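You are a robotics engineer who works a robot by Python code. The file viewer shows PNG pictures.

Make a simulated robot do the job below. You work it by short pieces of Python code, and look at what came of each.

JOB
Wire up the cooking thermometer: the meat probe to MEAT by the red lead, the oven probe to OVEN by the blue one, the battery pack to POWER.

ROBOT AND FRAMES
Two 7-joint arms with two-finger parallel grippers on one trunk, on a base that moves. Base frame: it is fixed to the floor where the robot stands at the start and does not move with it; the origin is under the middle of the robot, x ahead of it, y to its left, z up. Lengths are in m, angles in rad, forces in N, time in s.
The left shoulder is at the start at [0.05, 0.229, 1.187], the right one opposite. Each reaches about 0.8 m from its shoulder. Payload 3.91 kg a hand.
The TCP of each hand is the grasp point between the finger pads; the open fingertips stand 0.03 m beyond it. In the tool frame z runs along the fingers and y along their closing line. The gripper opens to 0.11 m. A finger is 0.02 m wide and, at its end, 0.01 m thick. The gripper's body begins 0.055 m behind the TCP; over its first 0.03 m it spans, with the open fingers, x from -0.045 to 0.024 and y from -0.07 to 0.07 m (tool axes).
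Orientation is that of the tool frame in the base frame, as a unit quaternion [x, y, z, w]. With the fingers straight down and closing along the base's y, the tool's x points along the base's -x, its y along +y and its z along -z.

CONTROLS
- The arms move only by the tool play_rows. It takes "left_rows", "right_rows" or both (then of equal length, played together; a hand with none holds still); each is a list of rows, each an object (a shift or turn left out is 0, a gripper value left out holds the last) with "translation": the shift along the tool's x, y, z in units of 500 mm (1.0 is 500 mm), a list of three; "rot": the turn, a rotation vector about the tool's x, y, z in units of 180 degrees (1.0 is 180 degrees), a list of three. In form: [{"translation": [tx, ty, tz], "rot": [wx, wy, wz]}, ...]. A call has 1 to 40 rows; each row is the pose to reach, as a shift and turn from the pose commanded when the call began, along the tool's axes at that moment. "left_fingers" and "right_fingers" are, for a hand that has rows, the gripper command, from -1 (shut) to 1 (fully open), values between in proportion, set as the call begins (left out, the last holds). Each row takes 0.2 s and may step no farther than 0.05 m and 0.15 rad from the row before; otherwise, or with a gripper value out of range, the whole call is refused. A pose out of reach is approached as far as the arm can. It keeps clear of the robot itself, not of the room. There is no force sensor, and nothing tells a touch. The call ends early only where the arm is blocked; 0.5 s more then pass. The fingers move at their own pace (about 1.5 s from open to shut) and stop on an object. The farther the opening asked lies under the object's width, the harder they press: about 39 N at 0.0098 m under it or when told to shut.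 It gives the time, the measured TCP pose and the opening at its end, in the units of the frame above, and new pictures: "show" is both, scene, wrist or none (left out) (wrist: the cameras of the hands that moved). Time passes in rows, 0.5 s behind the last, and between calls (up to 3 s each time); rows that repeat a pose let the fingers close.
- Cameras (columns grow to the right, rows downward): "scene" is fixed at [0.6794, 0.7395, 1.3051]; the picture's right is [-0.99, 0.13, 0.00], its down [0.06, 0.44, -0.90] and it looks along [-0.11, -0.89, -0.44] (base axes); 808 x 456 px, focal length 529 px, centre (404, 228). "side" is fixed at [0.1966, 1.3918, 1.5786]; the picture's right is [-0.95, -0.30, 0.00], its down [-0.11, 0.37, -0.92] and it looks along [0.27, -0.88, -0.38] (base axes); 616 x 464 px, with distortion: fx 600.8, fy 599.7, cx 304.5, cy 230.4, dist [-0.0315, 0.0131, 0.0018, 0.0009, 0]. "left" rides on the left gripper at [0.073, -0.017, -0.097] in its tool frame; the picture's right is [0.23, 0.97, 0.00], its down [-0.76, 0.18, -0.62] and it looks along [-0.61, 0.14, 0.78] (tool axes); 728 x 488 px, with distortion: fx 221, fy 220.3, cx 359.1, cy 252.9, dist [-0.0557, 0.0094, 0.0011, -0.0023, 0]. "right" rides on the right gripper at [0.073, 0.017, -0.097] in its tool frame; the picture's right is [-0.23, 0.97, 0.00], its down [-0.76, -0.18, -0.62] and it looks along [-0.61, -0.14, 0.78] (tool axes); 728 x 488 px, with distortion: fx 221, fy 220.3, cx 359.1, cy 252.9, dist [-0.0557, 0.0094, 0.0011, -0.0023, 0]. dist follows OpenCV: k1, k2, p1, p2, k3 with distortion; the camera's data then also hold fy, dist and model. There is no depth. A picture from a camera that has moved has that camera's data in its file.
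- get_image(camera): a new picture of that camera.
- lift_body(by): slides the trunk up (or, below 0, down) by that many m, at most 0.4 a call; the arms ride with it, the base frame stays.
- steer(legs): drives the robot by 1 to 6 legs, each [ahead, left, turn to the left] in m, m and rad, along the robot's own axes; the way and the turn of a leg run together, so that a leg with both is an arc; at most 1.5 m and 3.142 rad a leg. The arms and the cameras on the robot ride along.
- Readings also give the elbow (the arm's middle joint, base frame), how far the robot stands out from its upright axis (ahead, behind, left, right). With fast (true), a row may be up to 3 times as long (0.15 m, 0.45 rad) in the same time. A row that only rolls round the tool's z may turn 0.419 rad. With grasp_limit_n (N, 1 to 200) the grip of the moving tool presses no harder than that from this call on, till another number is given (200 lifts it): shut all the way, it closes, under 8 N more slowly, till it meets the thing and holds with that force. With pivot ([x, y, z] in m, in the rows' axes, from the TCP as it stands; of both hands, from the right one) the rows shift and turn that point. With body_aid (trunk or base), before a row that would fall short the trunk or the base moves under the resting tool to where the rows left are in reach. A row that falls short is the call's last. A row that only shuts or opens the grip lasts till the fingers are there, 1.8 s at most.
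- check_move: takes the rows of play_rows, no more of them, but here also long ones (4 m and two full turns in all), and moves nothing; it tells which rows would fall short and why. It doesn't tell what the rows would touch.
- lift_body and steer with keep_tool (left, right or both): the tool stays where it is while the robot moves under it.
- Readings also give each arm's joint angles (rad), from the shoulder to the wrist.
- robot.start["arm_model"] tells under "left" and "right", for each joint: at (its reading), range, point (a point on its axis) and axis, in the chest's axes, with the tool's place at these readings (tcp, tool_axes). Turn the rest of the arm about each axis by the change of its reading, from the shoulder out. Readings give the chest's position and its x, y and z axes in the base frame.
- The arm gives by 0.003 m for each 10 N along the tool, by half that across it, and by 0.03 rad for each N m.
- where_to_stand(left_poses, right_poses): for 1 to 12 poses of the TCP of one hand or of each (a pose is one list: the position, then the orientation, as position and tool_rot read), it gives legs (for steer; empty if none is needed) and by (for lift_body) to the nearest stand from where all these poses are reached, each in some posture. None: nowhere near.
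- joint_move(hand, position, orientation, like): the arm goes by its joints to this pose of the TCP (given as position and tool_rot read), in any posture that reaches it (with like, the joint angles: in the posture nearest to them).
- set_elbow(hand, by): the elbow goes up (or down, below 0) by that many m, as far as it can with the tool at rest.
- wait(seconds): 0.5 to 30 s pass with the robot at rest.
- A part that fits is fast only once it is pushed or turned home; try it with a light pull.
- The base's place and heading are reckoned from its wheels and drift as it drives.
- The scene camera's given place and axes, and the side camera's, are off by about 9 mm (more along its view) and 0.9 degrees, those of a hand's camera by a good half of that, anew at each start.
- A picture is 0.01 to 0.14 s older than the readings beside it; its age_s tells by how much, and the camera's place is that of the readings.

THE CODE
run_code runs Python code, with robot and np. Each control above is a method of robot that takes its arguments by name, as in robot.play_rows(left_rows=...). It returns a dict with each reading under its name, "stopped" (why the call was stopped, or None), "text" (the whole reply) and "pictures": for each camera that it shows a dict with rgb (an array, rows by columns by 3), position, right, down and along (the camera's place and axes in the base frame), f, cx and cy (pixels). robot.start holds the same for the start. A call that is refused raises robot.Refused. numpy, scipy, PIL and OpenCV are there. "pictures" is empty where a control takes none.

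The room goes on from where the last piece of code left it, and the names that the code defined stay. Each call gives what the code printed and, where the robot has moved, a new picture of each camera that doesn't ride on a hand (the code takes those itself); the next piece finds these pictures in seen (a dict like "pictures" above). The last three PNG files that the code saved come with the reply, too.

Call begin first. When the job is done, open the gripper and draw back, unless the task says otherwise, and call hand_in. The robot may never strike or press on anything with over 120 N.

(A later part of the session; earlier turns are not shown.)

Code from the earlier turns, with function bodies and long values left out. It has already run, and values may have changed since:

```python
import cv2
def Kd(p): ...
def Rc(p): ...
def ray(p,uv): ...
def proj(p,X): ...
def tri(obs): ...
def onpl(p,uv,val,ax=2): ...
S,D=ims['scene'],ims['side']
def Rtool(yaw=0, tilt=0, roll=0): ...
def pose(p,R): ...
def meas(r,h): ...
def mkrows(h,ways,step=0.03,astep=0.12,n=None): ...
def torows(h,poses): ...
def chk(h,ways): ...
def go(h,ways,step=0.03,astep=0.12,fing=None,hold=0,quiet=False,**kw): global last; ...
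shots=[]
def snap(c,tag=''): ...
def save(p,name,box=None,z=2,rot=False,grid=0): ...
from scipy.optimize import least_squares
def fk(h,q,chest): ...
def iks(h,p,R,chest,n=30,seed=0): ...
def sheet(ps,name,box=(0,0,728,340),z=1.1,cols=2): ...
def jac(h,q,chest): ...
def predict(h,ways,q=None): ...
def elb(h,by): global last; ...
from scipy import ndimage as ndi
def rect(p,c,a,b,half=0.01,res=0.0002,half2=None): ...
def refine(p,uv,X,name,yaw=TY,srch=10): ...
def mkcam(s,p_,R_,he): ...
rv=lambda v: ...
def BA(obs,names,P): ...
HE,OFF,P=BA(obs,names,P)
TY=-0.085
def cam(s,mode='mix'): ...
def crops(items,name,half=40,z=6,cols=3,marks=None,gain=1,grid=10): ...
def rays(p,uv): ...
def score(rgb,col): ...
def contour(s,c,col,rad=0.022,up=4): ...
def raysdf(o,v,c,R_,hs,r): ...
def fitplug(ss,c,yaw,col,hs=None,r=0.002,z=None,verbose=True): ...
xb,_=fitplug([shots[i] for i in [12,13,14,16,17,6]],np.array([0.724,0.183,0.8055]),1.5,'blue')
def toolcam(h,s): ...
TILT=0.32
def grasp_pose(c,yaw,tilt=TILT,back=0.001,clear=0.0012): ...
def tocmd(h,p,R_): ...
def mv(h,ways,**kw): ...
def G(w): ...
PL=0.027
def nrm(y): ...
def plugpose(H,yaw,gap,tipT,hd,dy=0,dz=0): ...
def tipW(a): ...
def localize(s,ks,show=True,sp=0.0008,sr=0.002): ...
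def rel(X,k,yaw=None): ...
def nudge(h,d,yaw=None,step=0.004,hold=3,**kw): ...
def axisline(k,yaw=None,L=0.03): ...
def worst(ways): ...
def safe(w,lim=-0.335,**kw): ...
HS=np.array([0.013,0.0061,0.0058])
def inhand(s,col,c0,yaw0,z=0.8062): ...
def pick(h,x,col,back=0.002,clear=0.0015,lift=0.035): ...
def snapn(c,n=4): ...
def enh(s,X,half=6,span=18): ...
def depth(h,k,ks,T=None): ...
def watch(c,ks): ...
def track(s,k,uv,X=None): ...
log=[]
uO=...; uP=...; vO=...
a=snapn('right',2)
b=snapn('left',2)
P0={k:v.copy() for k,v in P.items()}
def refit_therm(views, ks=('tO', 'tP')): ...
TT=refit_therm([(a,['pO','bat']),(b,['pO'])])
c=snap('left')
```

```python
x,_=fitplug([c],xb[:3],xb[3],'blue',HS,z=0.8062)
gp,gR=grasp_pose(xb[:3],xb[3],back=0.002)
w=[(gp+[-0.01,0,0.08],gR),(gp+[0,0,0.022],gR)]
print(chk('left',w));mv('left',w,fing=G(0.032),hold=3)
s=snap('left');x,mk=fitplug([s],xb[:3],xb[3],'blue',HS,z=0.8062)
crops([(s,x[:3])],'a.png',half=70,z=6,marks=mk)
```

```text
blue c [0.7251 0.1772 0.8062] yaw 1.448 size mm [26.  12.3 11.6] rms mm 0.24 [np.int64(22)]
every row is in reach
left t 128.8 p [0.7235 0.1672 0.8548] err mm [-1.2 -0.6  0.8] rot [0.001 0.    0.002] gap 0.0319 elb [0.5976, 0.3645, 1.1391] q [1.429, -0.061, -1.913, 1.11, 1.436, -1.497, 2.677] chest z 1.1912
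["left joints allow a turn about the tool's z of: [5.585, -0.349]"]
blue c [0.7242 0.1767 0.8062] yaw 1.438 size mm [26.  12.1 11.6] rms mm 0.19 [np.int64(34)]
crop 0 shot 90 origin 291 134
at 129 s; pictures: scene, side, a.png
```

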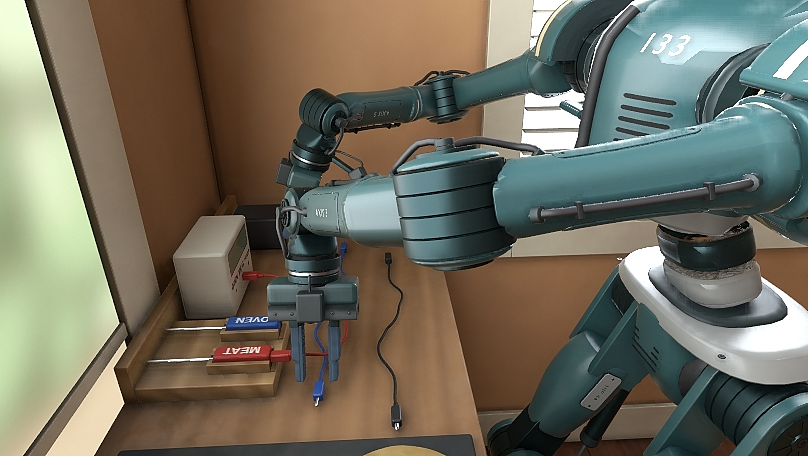

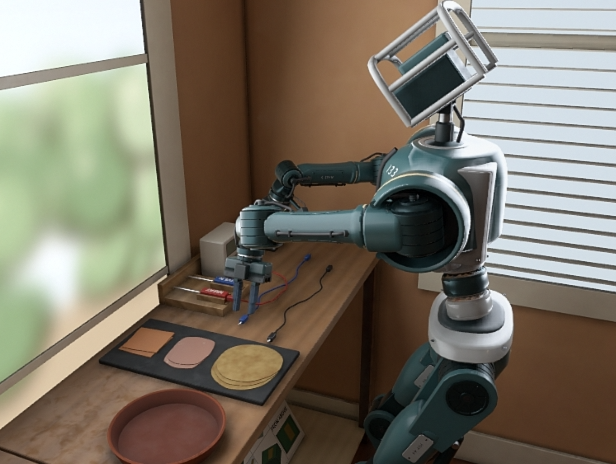

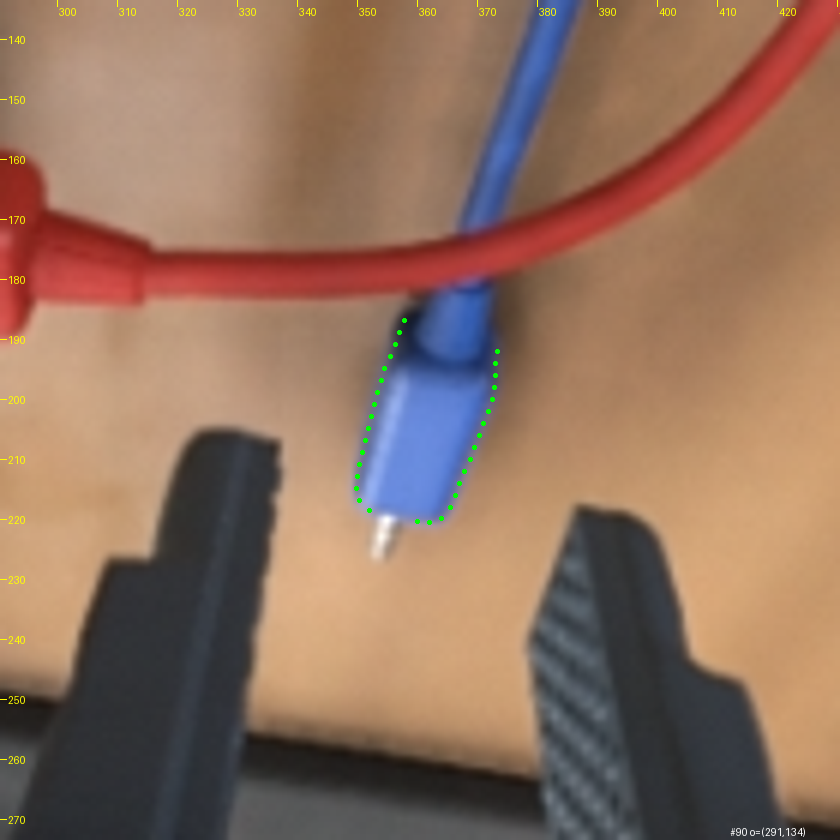

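```python
hc,hd,gp,gR=pick('left',x,'blue',back=0.0025,clear=0.0012,lift=0.012);tipT=hc+hd*PL;print(tipT,proj(toolcam('left',s),tipT))
mv('left',[(gp+[-0.05,0.015,0.014],Rtool(1.55,TILT)),(gp+[-0.085,0.02,0.022],Rtool(1.55,TILT))],step=0.012,hold=2)
c=snap('left');save(c,'c.png',(0,0,728,340),z=2)
c=snap('right');save(c,'b.png',(0,0,728,340),z=2,rot=True)
```

```text
left t 130.3 p [0.723  0.1658 0.8338] err mm [-0.  -0.3  1.8] rot [ 0.001 -0.001  0.002] gap 0.0319 elb [0.5924, 0.358, 1.1246] q [1.384, -0.08, -1.929, 1.068, 1.407, -1.466, 2.663] chest z 1.1912
["left joints allow a turn about the tool's z of: [5.585, -0.349]"]
blue c [0.7246 0.1775 0.8062] yaw 1.44 size mm [26.  12.2 11.6] rms mm 0.23 [np.int64(35)]
in tool [-0.0026 -0.0002  0.0294] [-0.9487  0.0004  0.316 ]
left t 132.1 p [0.7231 0.1659 0.8341] err mm [ 0.1 -0.2  2.1] rot [ 0.001 -0.001  0.002] gap 0.0119 elb [0.5924, 0.358, 1.1246] q [1.384, -0.08, -1.929, 1.068, 1.407, -1.468, 2.663] chest z 1.1912
["left joints allow a turn about the tool's z of: [5.585, -0.349]"]
left t 133.1 p [0.7233 0.1651 0.8449] err mm [ 0.3 -0.9  0.9] rot [ 0.001 -0.001  0.002] gap 0.0117 elb [0.5945, 0.3559, 1.1402] q [1.428, -0.075, -1.943, 1.098, 1.45, -1.47, 2.672] chest z 1.1885
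["left joints allow a turn about the tool's z of: [5.585, -0.349]"]
crop 0 shot 91 origin 315 180
crop 1 shot 92 origin 315 180
crop 2 shot 93 origin 315 180
[-0.0282  0.0005  0.038 ] [[350.6705 249.0378]]
left t 135.7 p [0.6375 0.1859 0.8558] err mm [-0.5 -0.1  1.8] rot [ 0.    -0.004 -0.   ] gap 0.0116 elb [0.5844, 0.4152, 1.0917] q [1.255, 0.12, -1.696, 1.534, 1.215, -1.721, 3.012] chest z 1.1895
["left joints allow a turn about the tool's z of: [5.934, -0.175]"]
at 136 s; pictures: scene, side, a.png, c.png, b.png
```

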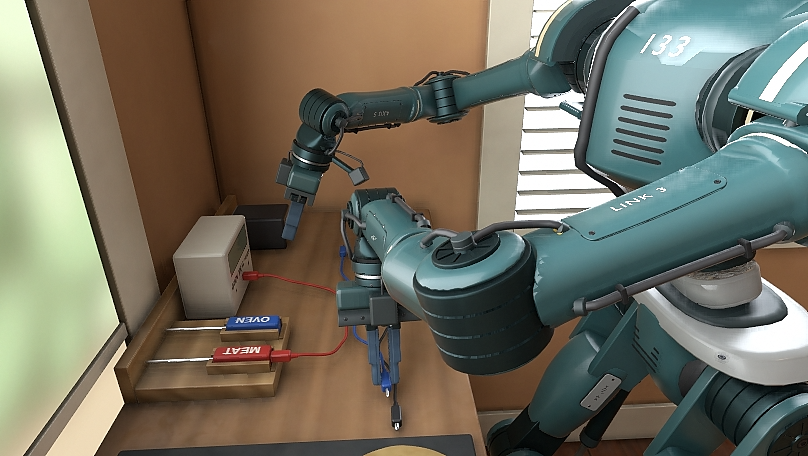

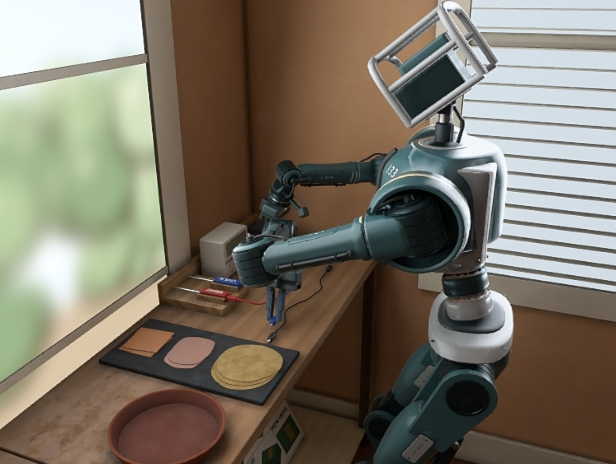

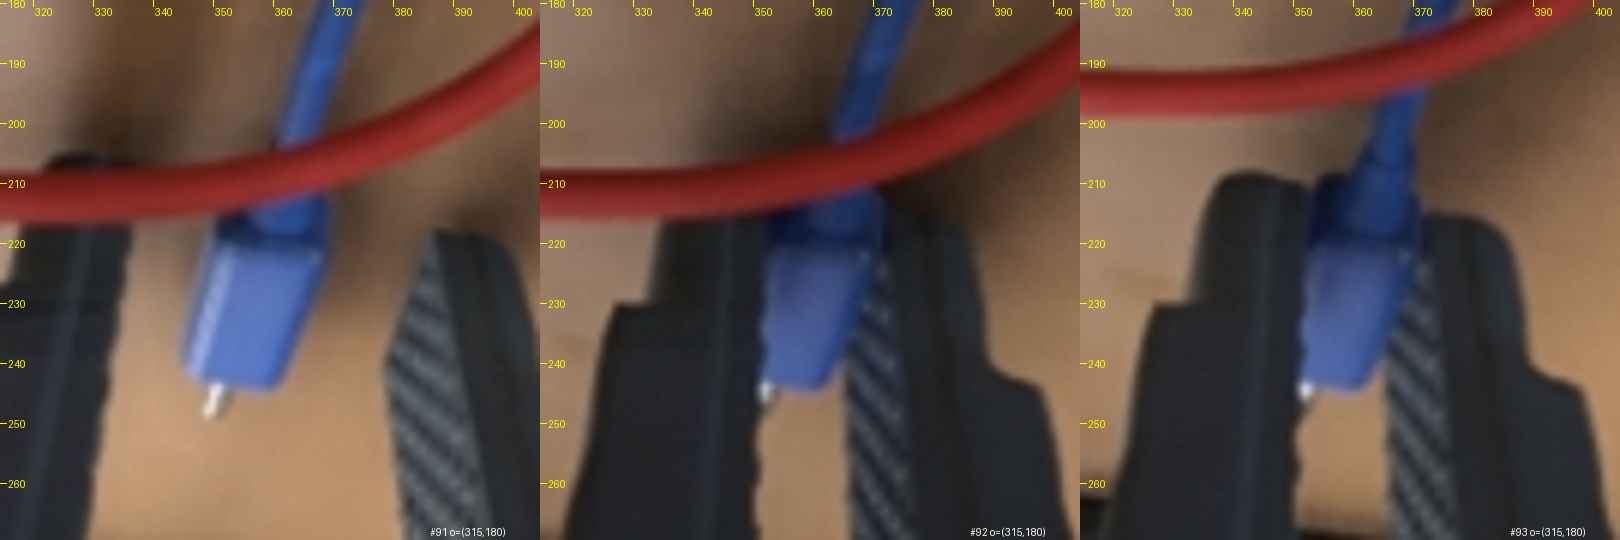

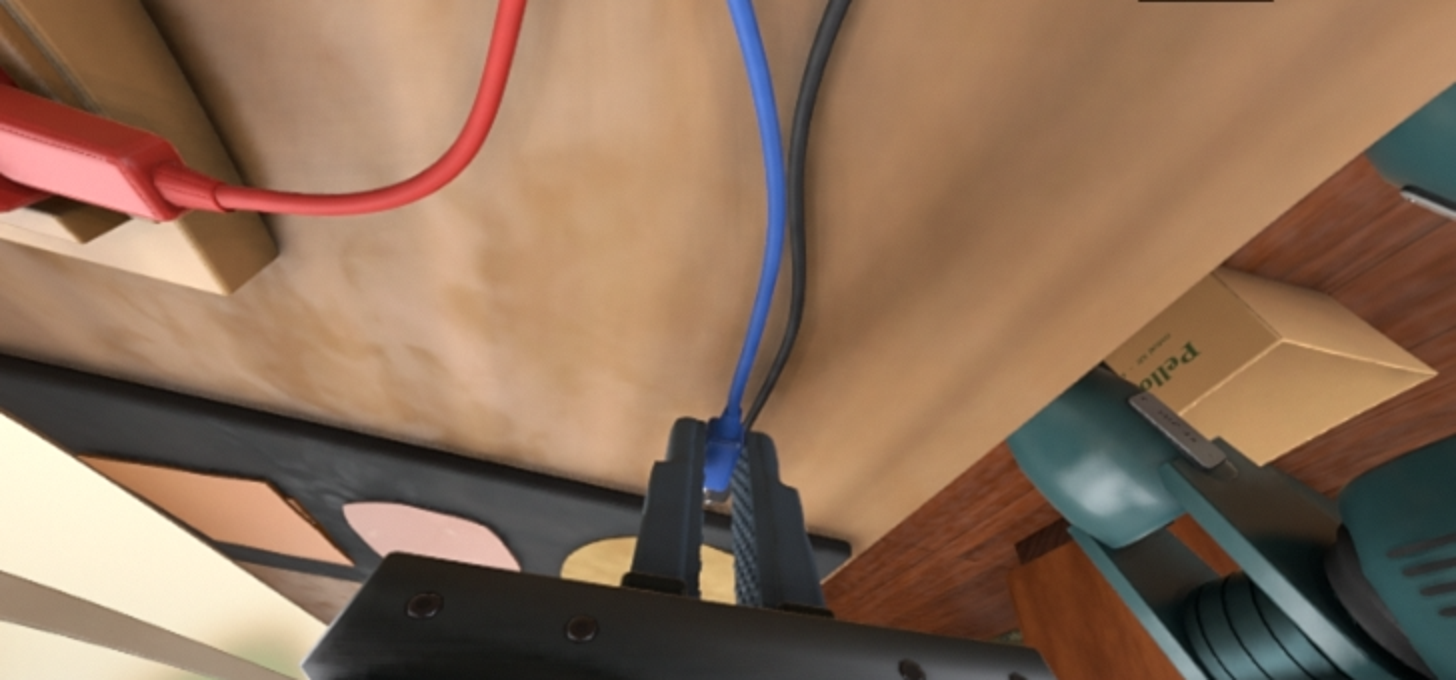

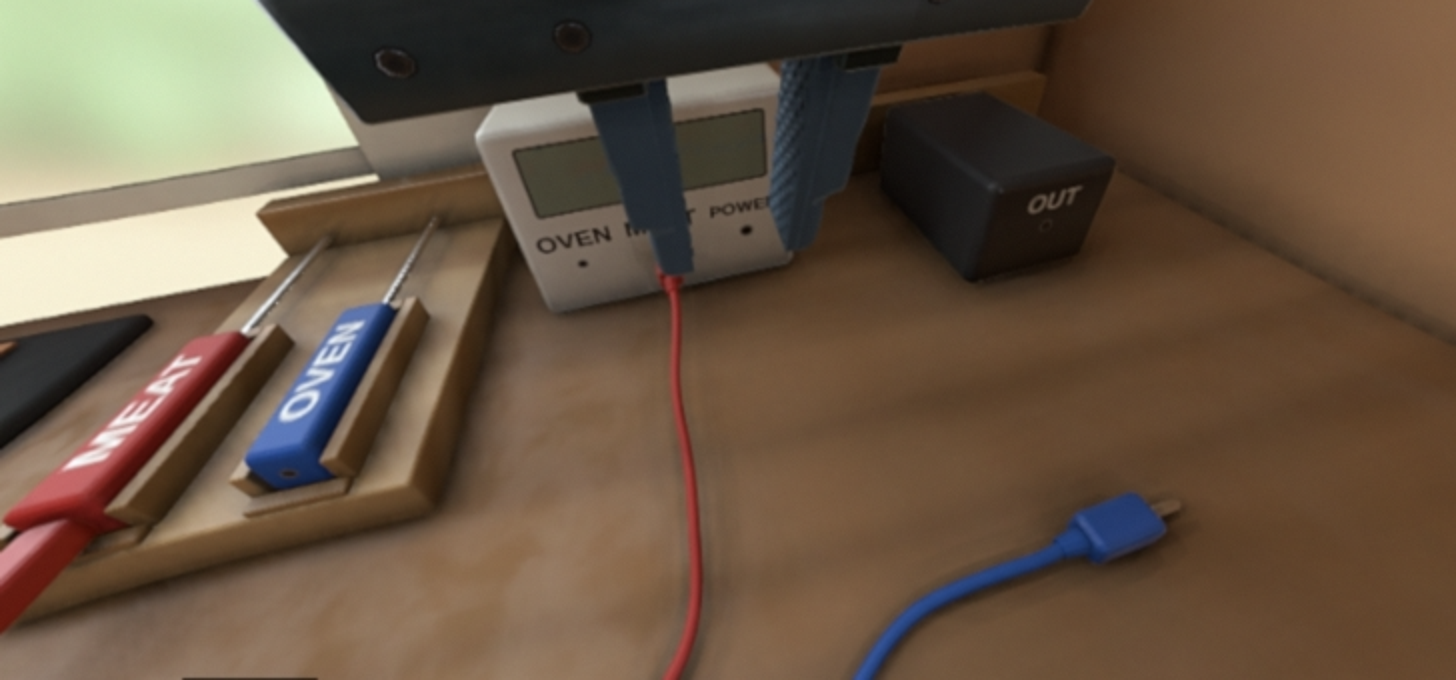

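```python
pp,pR=plugpose(P['pO'],TY,0.015,tipT,hd,dz=-0.0005);print(pp)
safe([([0.775,-0.125,0.915],Rtool(0.0,0.6))],hold=0)
w=[(np.array([0.635,0.18,0.895]),Rtool(1.4,TILT)),(np.array([0.66,0.12,0.90]),Rtool(0.6,TILT)),(pp+[-0.015,0.003,0.025],pR),(pp,pR)]
print(chk('left',w));mv('left',w,step=0.015,astep=0.1,hold=2)
safe([([0.78,-0.11,0.89],Rtool(0.12,0.75))],hold=2)
a=snapn('left',2);b=snapn('right',3)
save(b,'b.png',(0,0,728,340),z=2,rot=True);save(a,'c.png',(0,0,728,340),z=2,rot=True)
crops([(a,P['pO']),(b,P['pO']-nrm(TY)*0.012)],'a.png',half=36,z=10,marks=[P['pO'],tipW(a)],grid=5)
```

```text
[0.7267 0.0684 0.8624]
worst elbow y -0.321
right t 136.7 p [ 0.775  -0.1258  0.914 ] err mm [-0.2 -0.3 -1.6] rot [0.002 0.001 0.007] gap 0.0275 elb [0.4323, -0.3131, 1.0793] q [0.838, 1.007, -1.021, 1.841, -2.374, 1.138, -2.327] chest z 1.1895
["right joints allow a turn about the tool's z of: [5.934, -0.698]"]
   right side y -0.383
every row is in reach
left t 141.2 p [0.7268 0.0673 0.8624] err mm [-0.2 -1.2  1. ] rot [ 0.002 -0.005 -0.004] gap 0.0116 elb [0.5906, 0.3476, 1.1231] q [1.361, -0.089, -1.806, 1.241, 1.107, -1.229, 1.386] chest z 1.1936
["left joints allow a turn about the tool's z of: [4.363, -2.269]"]
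worst elbow y -0.321
right t 142.1 p [ 0.7801 -0.1104  0.8901] err mm [-0.1  0.1 -0.5] rot [0.001 0.001 0.003] gap 0.0275 elb [0.4174, -0.3099, 1.0679] q [0.737, 1.009, -1.045, 1.836, -2.546, 0.899, -2.321] chest z 1.1936
["right joints allow a turn about the tool's z of: [6.283, -1.571]"]
   right side y -0.382
crop 0 shot 96 origin 312 223
crop 1 shot 97 origin 613 67
at 142 s; pictures: scene, side, b.png, c.png, a.png
```

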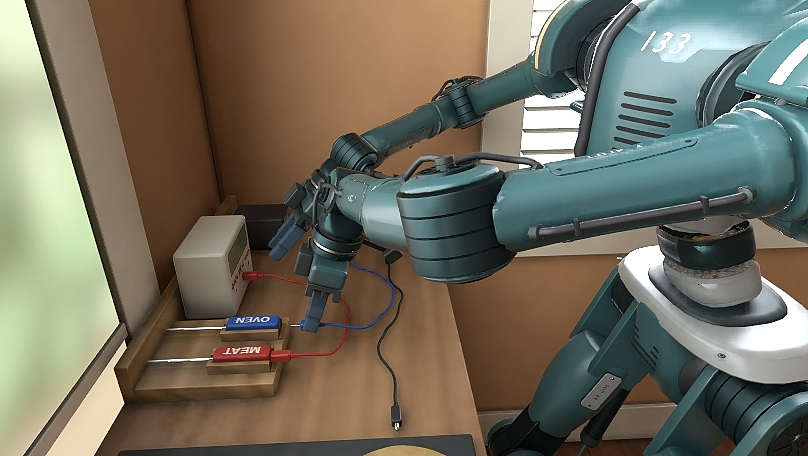

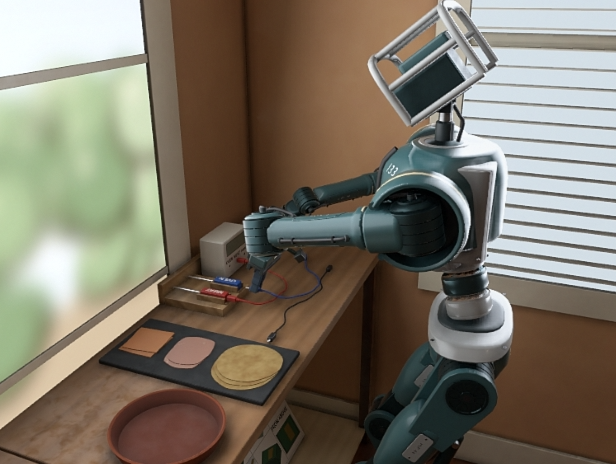

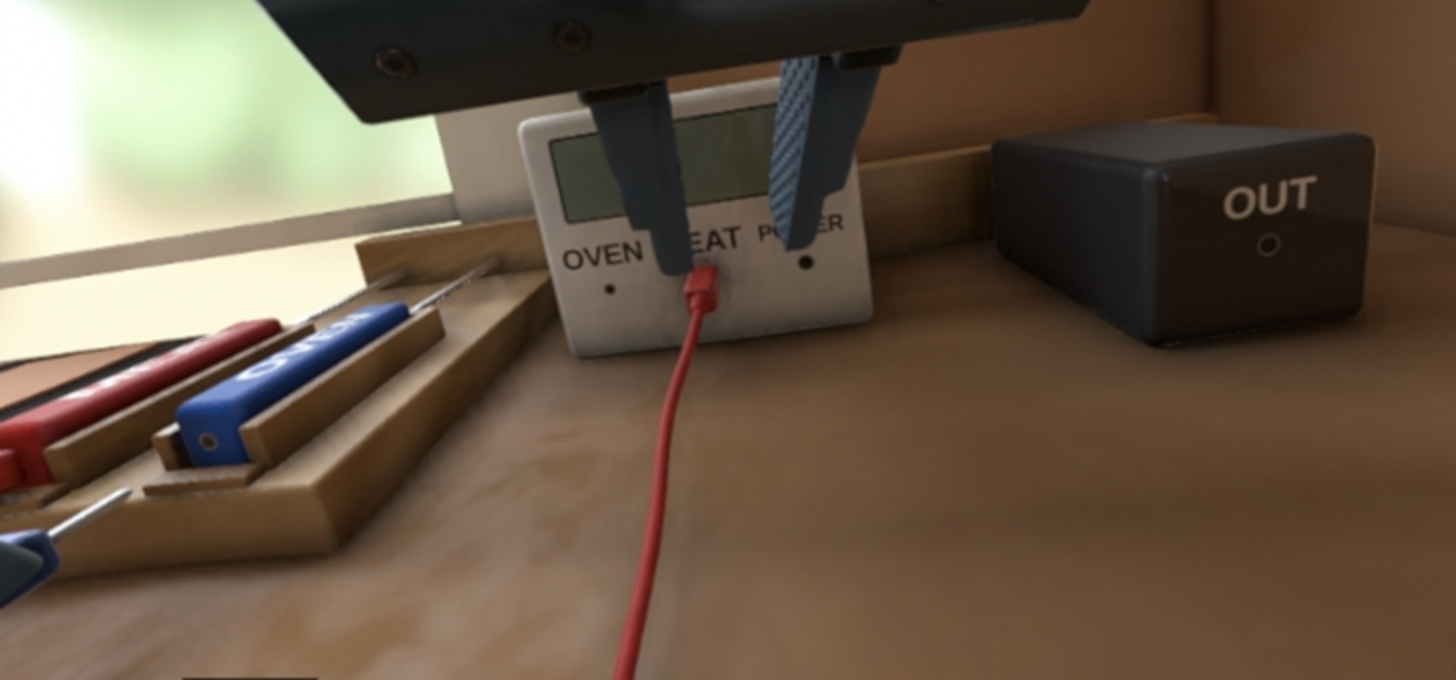

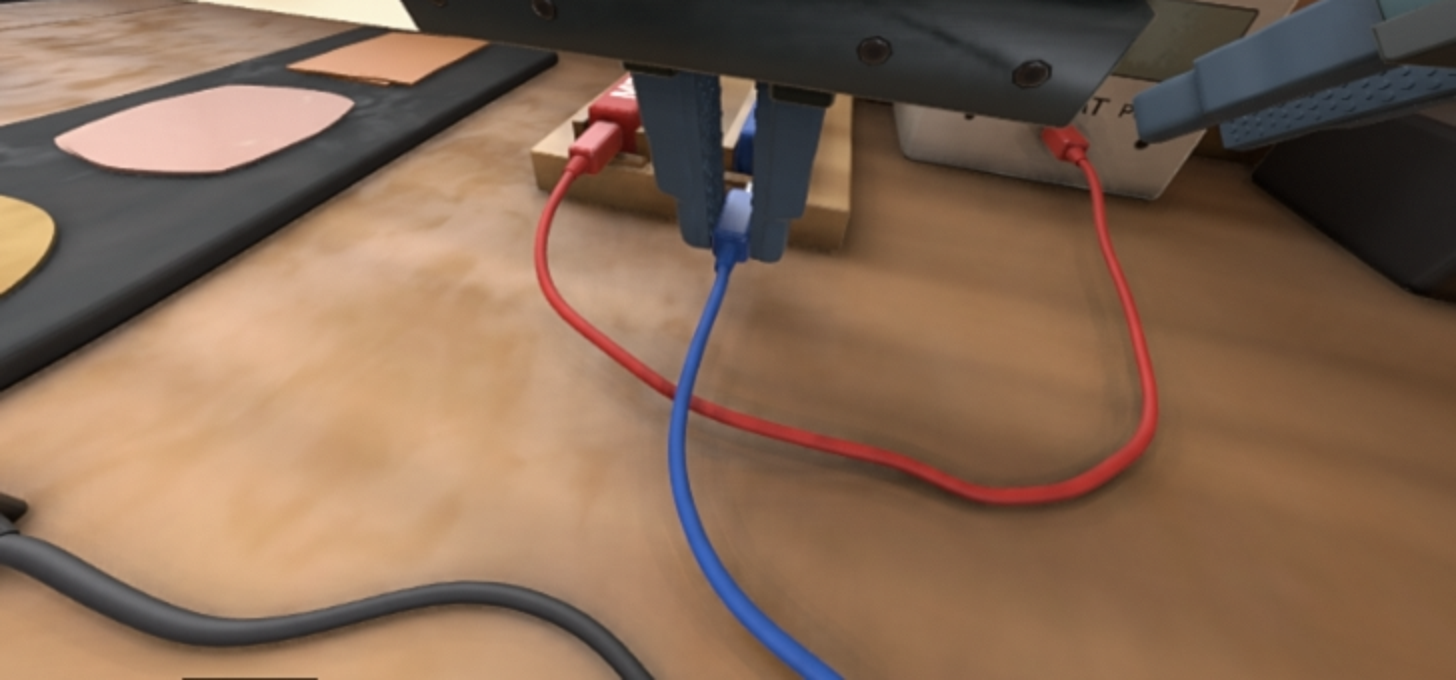

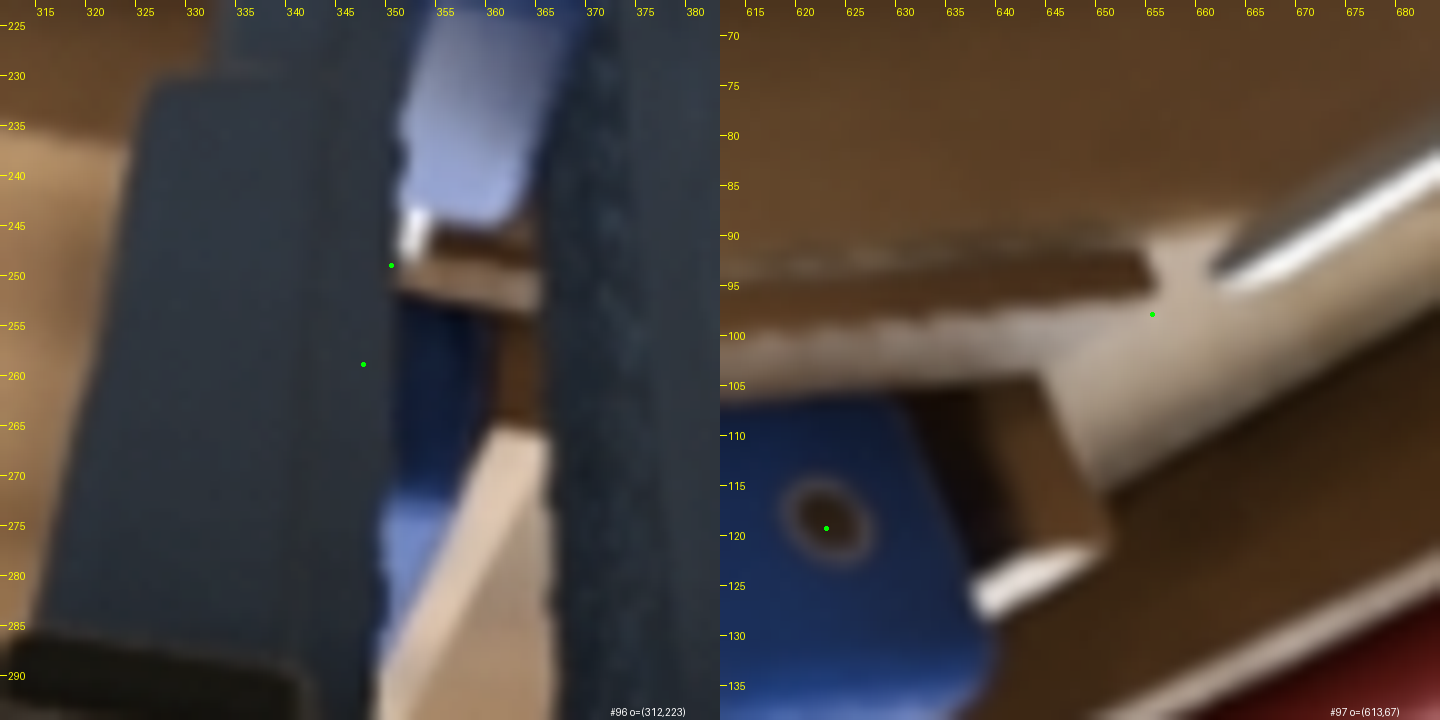

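```python
localize(b,['pO','tO','tP','bat'])
T_,e=tri([(cam(a),(351.4,249.3)),(cam(b),(661.5,94.3))]);d=rel(T_,'pO');print(d,e,rel(tipW(a),'pO'))
nudge('left',[-d[0]-4,-np.clip(d[1],-.7,.7),-d[2]],step=0.003)
a=snapn('left',2);b=snapn('right',3);localize(b,['pO','tO','tP','bat'])
crops([(a,(355,250)),(shots[24],(355,250)),(b,P['pO']-nrm(TY)*0.006)],'a.png',half=25,z=12,marks={0:[P['pO']],1:[P['pM']],2:[P['pO'],axisline('pO')+[0,0,0.004],axisline('pO')-[0,0,0.004]]},grid=5)
```

```text
loc 97 right [ 0.12  0.03 -0.01  2.03 -0.15 -0.67] res px [ 0.02  0.02 -0.04  0.07  0.02 -0.05  0.   -0.04]
[-16.46  -0.04   0.28] [array([ 0.1, -0.6]), array([-0.4,  1. ])] [-14.87  -0.43  -0.37]
left t 143.8 p [0.7387 0.0662 0.8617] err mm [-0.7 -1.3  0.6] rot [ 0.    -0.005 -0.004] gap 0.0116 elb [0.5851, 0.3457, 1.1257] q [1.356, -0.105, -1.796, 1.176, 1.119, -1.216, 1.337] chest z 1.1936
["left joints allow a turn about the tool's z of: [4.363, -2.269]"]
loc 99 right [ 0.03 -0.08 -0.09  0.98 -1.06 -1.6 ] res px [-0.03 -0.04  0.01  0.15  0.07 -0.02 -0.03 -0.06]
crop 0 shot 98 origin 330 225
crop 1 shot 24 origin 330 225
crop 2 shot 99 origin 611 86
at 144 s; pictures: scene, side, a.png
```

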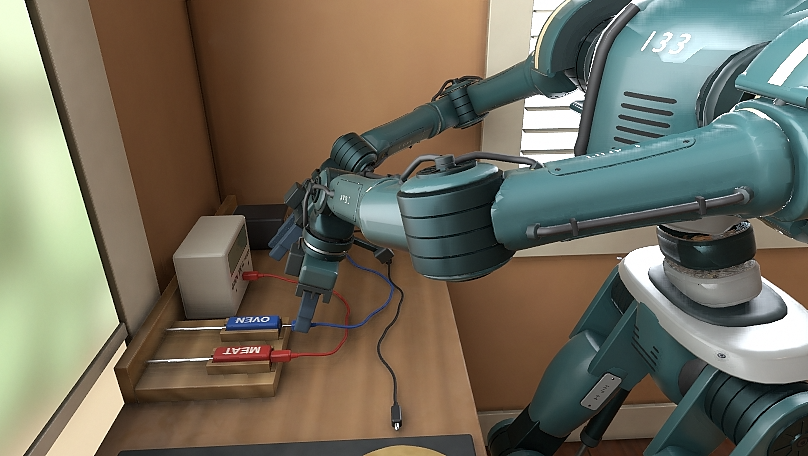

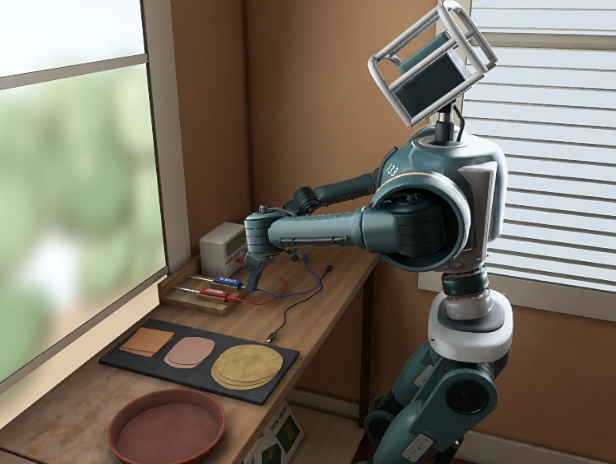

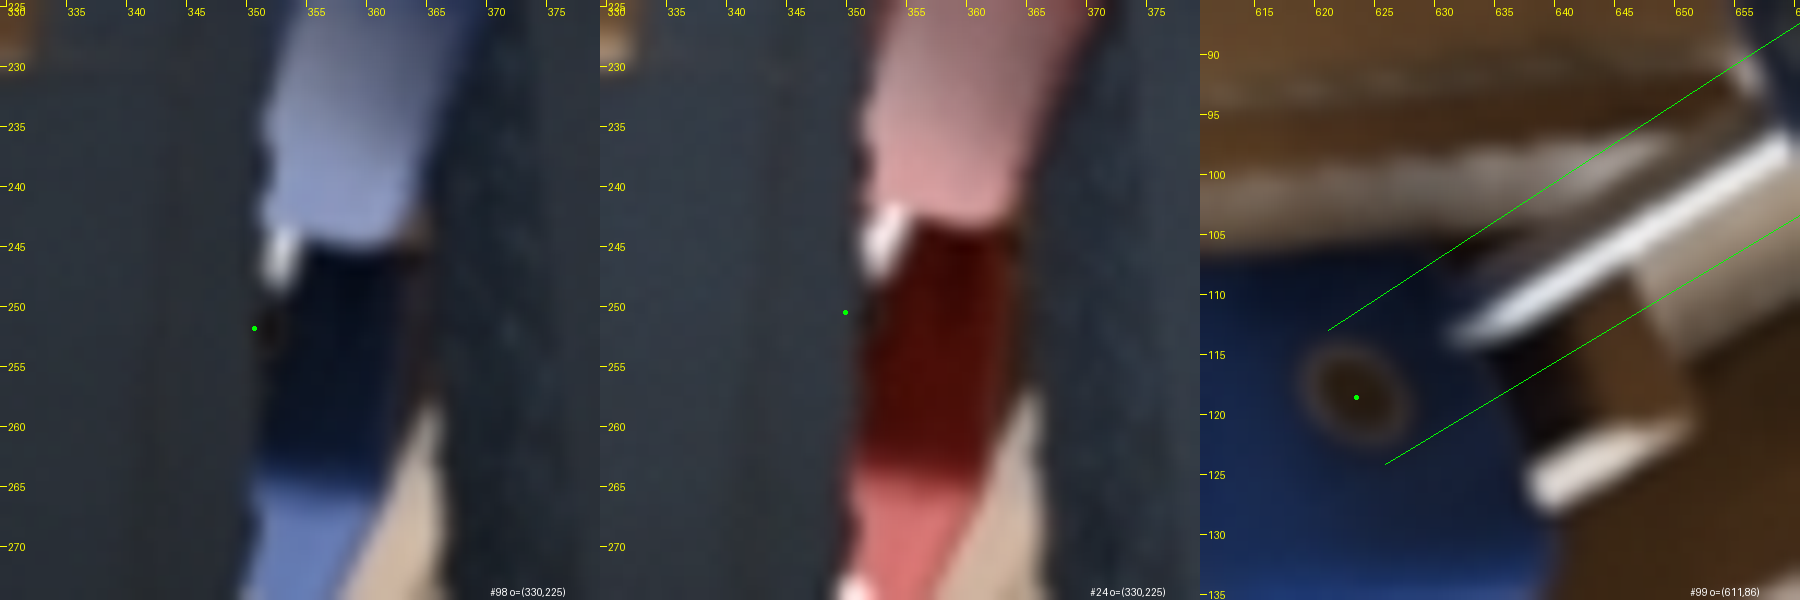

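```python
log=[]
for d in [[2.5,-0.1,0.7],[6,0,0.2]]:
    nudge('left',d,step=0.0015)
    log.append((snapn('left',2),snapn('right',3)))
crops([(a,(355,250)) for a,b in log]+[(b,(628,115)) for a,b in log],'a.png',half=25,z=9,cols=4,gain=1.5)
```

```text
left t 144.9 p [0.7417 0.0681 0.8644] err mm [-0.2  1.   2.6] rot [ 0.    -0.005 -0.004] gap 0.0116 elb [0.5851, 0.3457, 1.1257] q [1.358, -0.108, -1.792, 1.166, 1.122, -1.215, 1.326] chest z 1.1936
["left joints allow a turn about the tool's z of: [4.363, -2.269]"]
left t 146.6 p [0.7469 0.0668 0.8629] err mm [-0.9  0.2  0.9] rot [-0.    -0.001 -0.002] gap 0.0116 elb [0.5876, 0.3442, 1.1184] q [1.356, -0.117, -1.785, 1.136, 1.131, -1.213, 1.304] chest z 1.1936
["left joints allow a turn about the tool's z of: [4.363, -2.269]"]
crop 0 shot 100 origin 330 225
crop 1 shot 102 origin 330 225
crop 2 shot 101 origin 603 90
crop 3 shot 103 origin 603 90
at 147 s; pictures: scene, side, a.png
```

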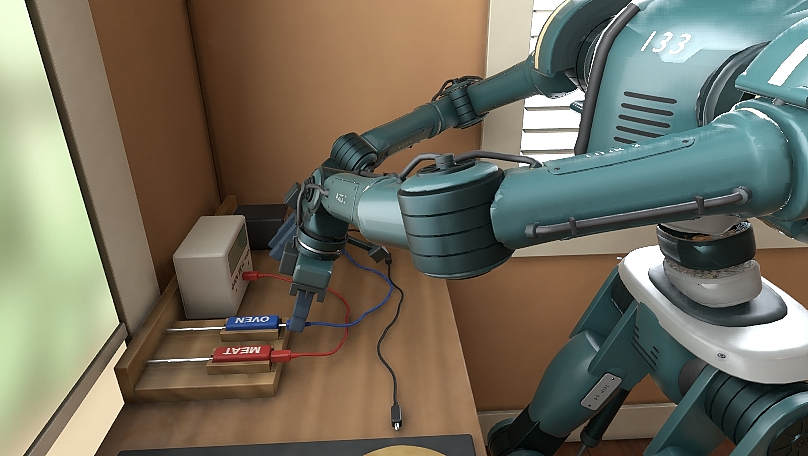

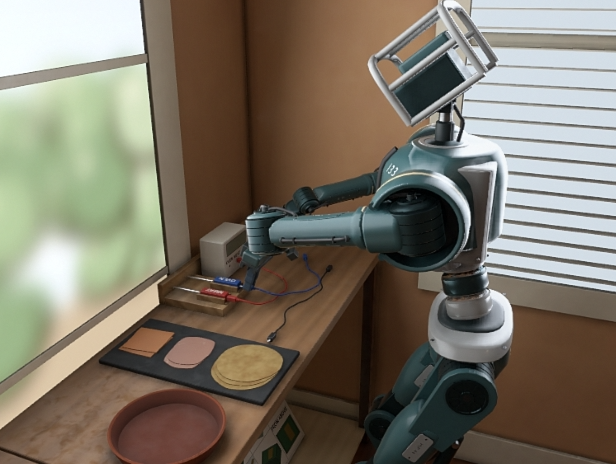

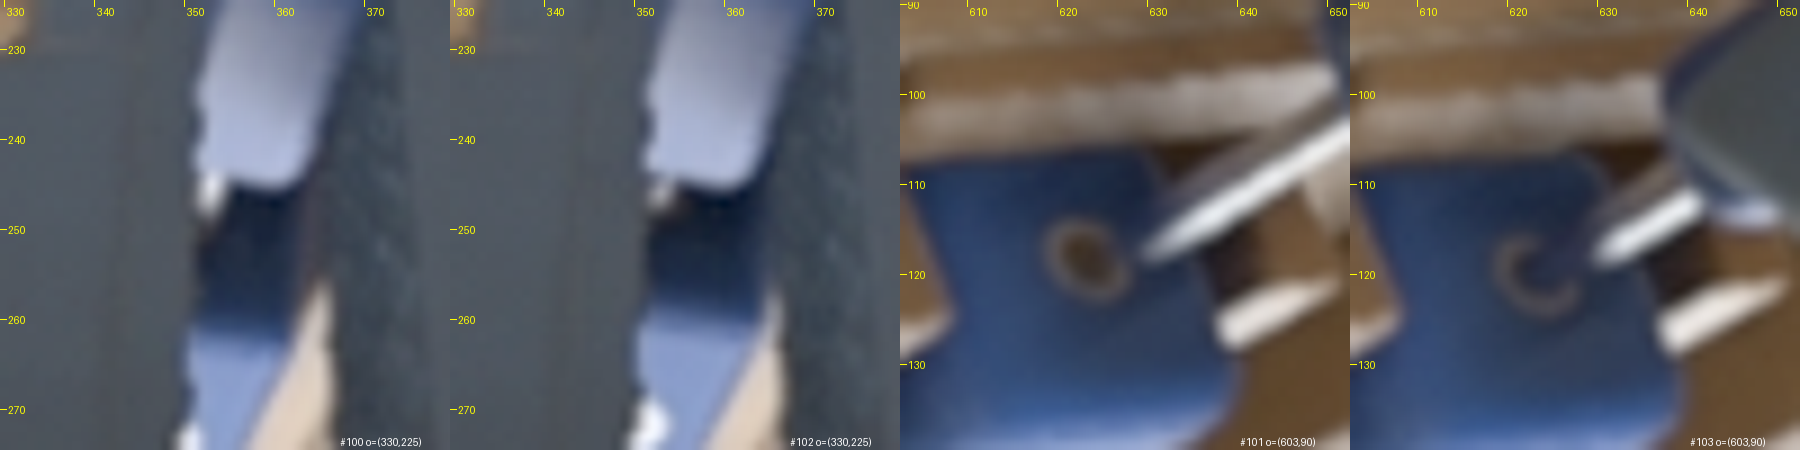

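```python
log=[];sc=[]
for d in [[3,0,-0.7],[5,0,0],[3,0,0],[2,0,0],[2,0,0]]:
    nudge('left',d,step=0.0015)
    log.append(snapn('left',2));sc.append(snap('scene'))
crops([(a,(355,255)) for a in log]+[(s,(285,325)) for s in sc],'a.png',half=25,z=7,cols=5)
```

```text
left t 147.9 p [0.7487 0.0672 0.8629] err mm [-2.1  0.8  1.6] rot [-0.    -0.001 -0.002] gap 0.0116 elb [0.5881, 0.3459, 1.1216] q [1.353, -0.12, -1.784, 1.119, 1.133, -1.208, 1.288] chest z 1.1936
["left joints allow a turn about the tool's z of: [4.363, -2.269]"]
left t 149.4 p [0.7531 0.0659 0.8626] err mm [-2.7 -0.1  1.3] rot [ 0.     0.003 -0.004] gap 0.0116 elb [0.5862, 0.3419, 1.1211] q [1.349, -0.127, -1.78, 1.098, 1.138, -1.206, 1.272] chest z 1.1933
["left joints allow a turn about the tool's z of: [4.189, -2.269]"]
left t 150.5 p [0.7554 0.0647 0.8632] err mm [-3.4 -1.   1.9] rot [ 0.002  0.003 -0.002] gap 0.0116 elb [0.5883, 0.3401, 1.1218] q [1.347, -0.133, -1.777, 1.079, 1.143, -1.204, 1.258] chest z 1.1933
["left joints allow a turn about the tool's z of: [4.189, -2.269]"]
left t 151.6 p [0.7579 0.0655 0.8634] err mm [-2.9 -0.   2.1] rot [ 0.     0.006 -0.004] gap 0.0116 elb [0.5858, 0.3377, 1.1207] q [1.347, -0.136, -1.775, 1.07, 1.147, -1.204, 1.25] chest z 1.1933
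["left joints allow a turn about the tool's z of: [4.189, -2.269]"]
left t 152.7 p [0.7578 0.0649 0.8632] err mm [-5.  -0.5  1.9] rot [ 0.001  0.008 -0.004] gap 0.0116 elb [0.5855, 0.336, 1.1227] q [1.347, -0.14, -1.773, 1.061, 1.15, -1.204, 1.243] chest z 1.1933
["left joints allow a turn about the tool's z of: [4.189, -2.269]"]
crop 0 shot 104 origin 330 230
crop 1 shot 106 origin 330 230
crop 2 shot 108 origin 330 230
crop 3 shot 110 origin 330 230
crop 4 shot 112 origin 330 230
crop 5 shot 105 origin 260 300
crop 6 shot 107 origin 260 300
crop 7 shot 109 origin 260 300
crop 8 shot 111 origin 260 300
crop 9 shot 113 origin 260 300
at 153 s; pictures: scene, side, a.png
```

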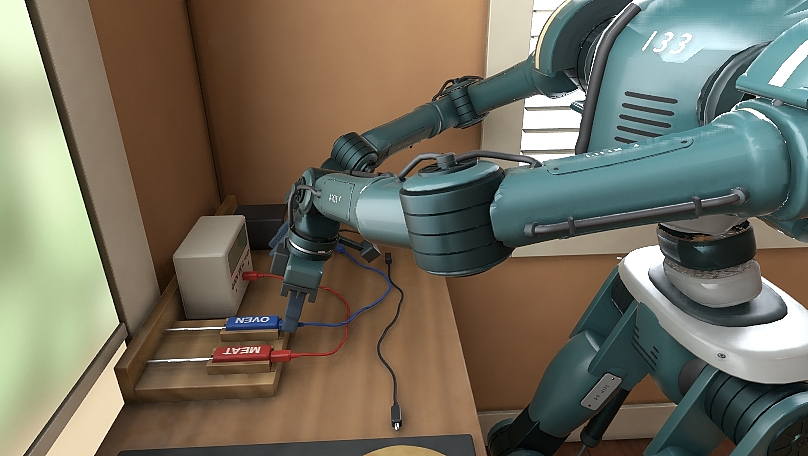

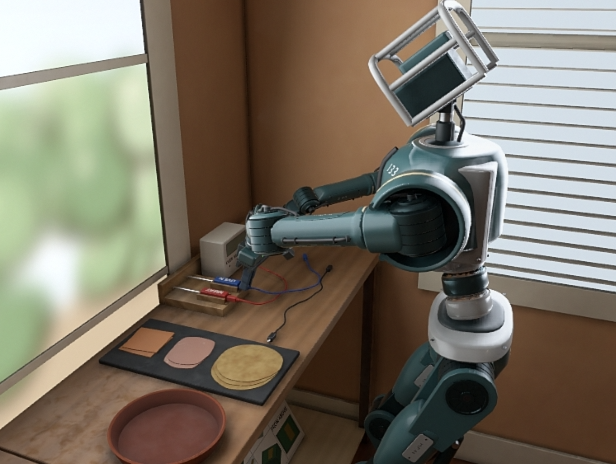

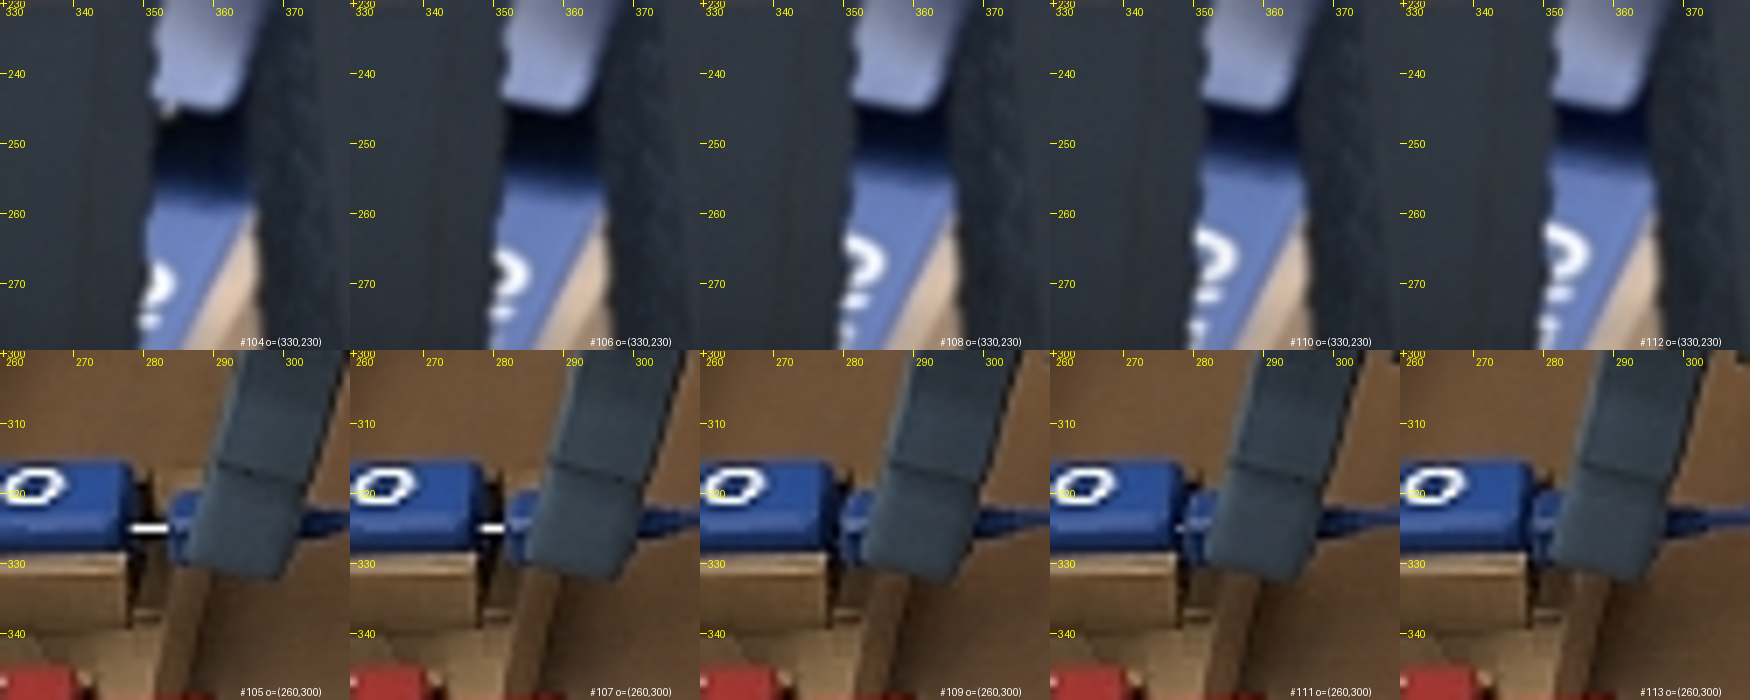

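```python
def vshift(a,b,box):
    A=cv2.cvtColor(a['rgb'],cv2.COLOR_RGB2GRAY).astype(np.float32);B=cv2.cvtColor(b['rgb'],cv2.COLOR_RGB2GRAY).astype(np.float32)
    u0,v0,u1,v1=box;vv,uu=np.mgrid[v0:v1,u0:u1]
    def f(x):
        w=ndi.map_coordinates(B,[vv+x[1],uu+x[0]],order=3).ravel();t=A[v0:v1,u0:u1].ravel();return (w-w.mean())/w.std()-(t-t.mean())/t.std()
    return np.round(least_squares(f,[0.01,0.01]).x,2)
box=(353,250,363,274);ref=log[-1]
print([vshift(ref,a,box) for a in log[2:]])
for d in [1.5,-6.5,-2]:
    nudge('left',[d,0,0],step=0.0012);a=snapn('left',2);print('   shift',vshift(ref,a,box))
```

```text
[array([-0.63,  1.25]), array([-0.3 ,  0.47]), array([-0.,  0.])]
left t 153.8 p [0.7578 0.0646 0.8633] err mm [-6.5 -0.6  2. ] rot [ 0.001  0.01  -0.004] gap 0.0116 elb [0.5852, 0.3376, 1.123] q [1.346, -0.141, -1.772, 1.054, 1.152, -1.206, 1.239] chest z 1.1933
["left joints allow a turn about the tool's z of: [4.189, -2.269]"]
   shift [0.09 0.02]
left t 155.7 p [0.7565 0.0659 0.8634] err mm [-1.3  0.1  2.1] rot [-0.    -0.001 -0.002] gap 0.0116 elb [0.5877, 0.3403, 1.1224] q [1.347, -0.129, -1.775, 1.082, 1.133, -1.201, 1.26] chest z 1.1915
["left joints allow a turn about the tool's z of: [4.189, -2.269]"]
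   shift [-0.16 -0.09]
left t 156.8 p [0.7552 0.0655 0.8634] err mm [-0.6 -0.5  2.1] rot [-0.    -0.004 -0.002] gap 0.0116 elb [0.5865, 0.3421, 1.1192] q [1.347, -0.127, -1.777, 1.091, 1.129, -1.204, 1.271] chest z 1.1915
["left joints allow a turn about the tool's z of: [4.189, -2.269]"]
   shift [-0.22 -0.1 ]
at 157 s; pictures: scene, side
```

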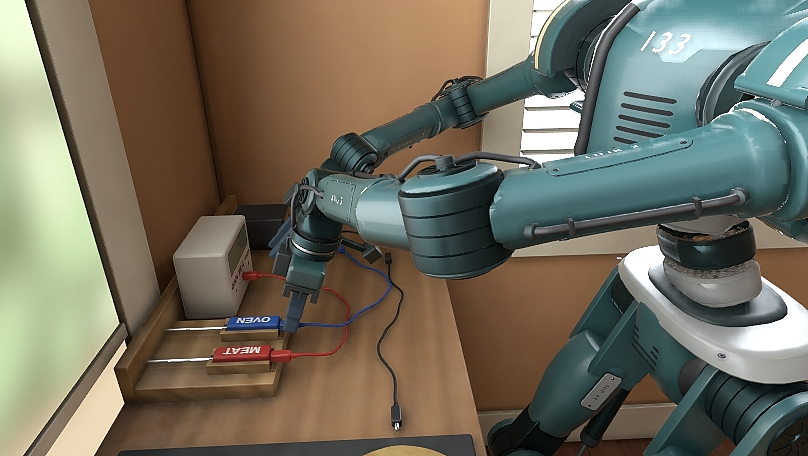

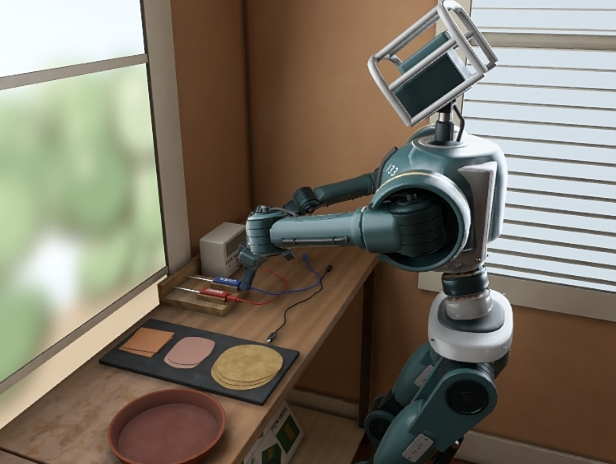

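```python
nudge('left',[0,0,0],fing=G(0.028),hold=4)
nudge('left',[-8,0,32],step=0.01,hold=0)
mv('left',[([0.72,0.15,0.97],Rtool(TY,0.2))],hold=2)
b=snapn('right',2);crops([(b,P['pO']-nrm(TY)*0.01),(snap('scene'),(280,335))],'a.png',half=45,z=7)
safe([([0.74,-0.12,0.925],Rtool(-0.3,0.45)),([0.68,-0.14,0.91],Rtool(-1.0,0.32))],hold=2)
b=snap('right');save(b,'b.png',(0,0,728,340),z=2,grid=50)
a=snap('left');save(a,'c.png',(0,0,728,340),z=2,rot=True)
```

```text
left t 158.2 p [0.755  0.0656 0.8632] err mm [-0.8 -0.4  1.9] rot [-0.    -0.004 -0.002] gap 0.0275 elb [0.5865, 0.3421, 1.1192] q [1.347, -0.127, -1.777, 1.091, 1.127, -1.204, 1.271] chest z 1.1915
["left joints allow a turn about the tool's z of: [4.189, -2.269]"]
left t 159.6 p [0.7472 0.0668 0.8949] err mm [-0.6  0.2  1.6] rot [-0.    -0.006 -0.002] gap 0.0275 elb [0.5911, 0.3517, 1.1391] q [1.414, -0.096, -1.759, 1.194, 1.164, -1.257, 1.311] chest z 1.1925
["left joints allow a turn about the tool's z of: [4.363, -2.269]"]
left t 161.0 p [0.7203 0.1491 0.9712] err mm [ 0.  -0.8  2.1] rot [-0.001 -0.001 -0.002] gap 0.0275 elb [0.5968, 0.4402, 1.1808] q [1.553, 0.197, -1.651, 1.55, 1.361, -1.431, 1.292] chest z 1.1901
["left joints allow a turn about the tool's z of: [4.189, -1.745]"]
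crop 0 shot 117 origin 600 60
crop 1 shot 118 origin 235 290
worst elbow y -0.321
right t 163.6 p [ 0.6808 -0.1393  0.9094] err mm [ 0.6  1.1 -1.2] rot [ 0.002  0.002 -0.003] gap 0.0275 elb [0.4358, -0.3005, 1.0576] q [0.775, 0.942, -0.915, 1.96, -2.299, 1.78, -1.353] chest z 1.1901
["right joints allow a turn about the tool's z of: [4.538, -1.745]"]
   right side y -0.372
at 164 s; pictures: scene, side, a.png, b.png, c.png
```

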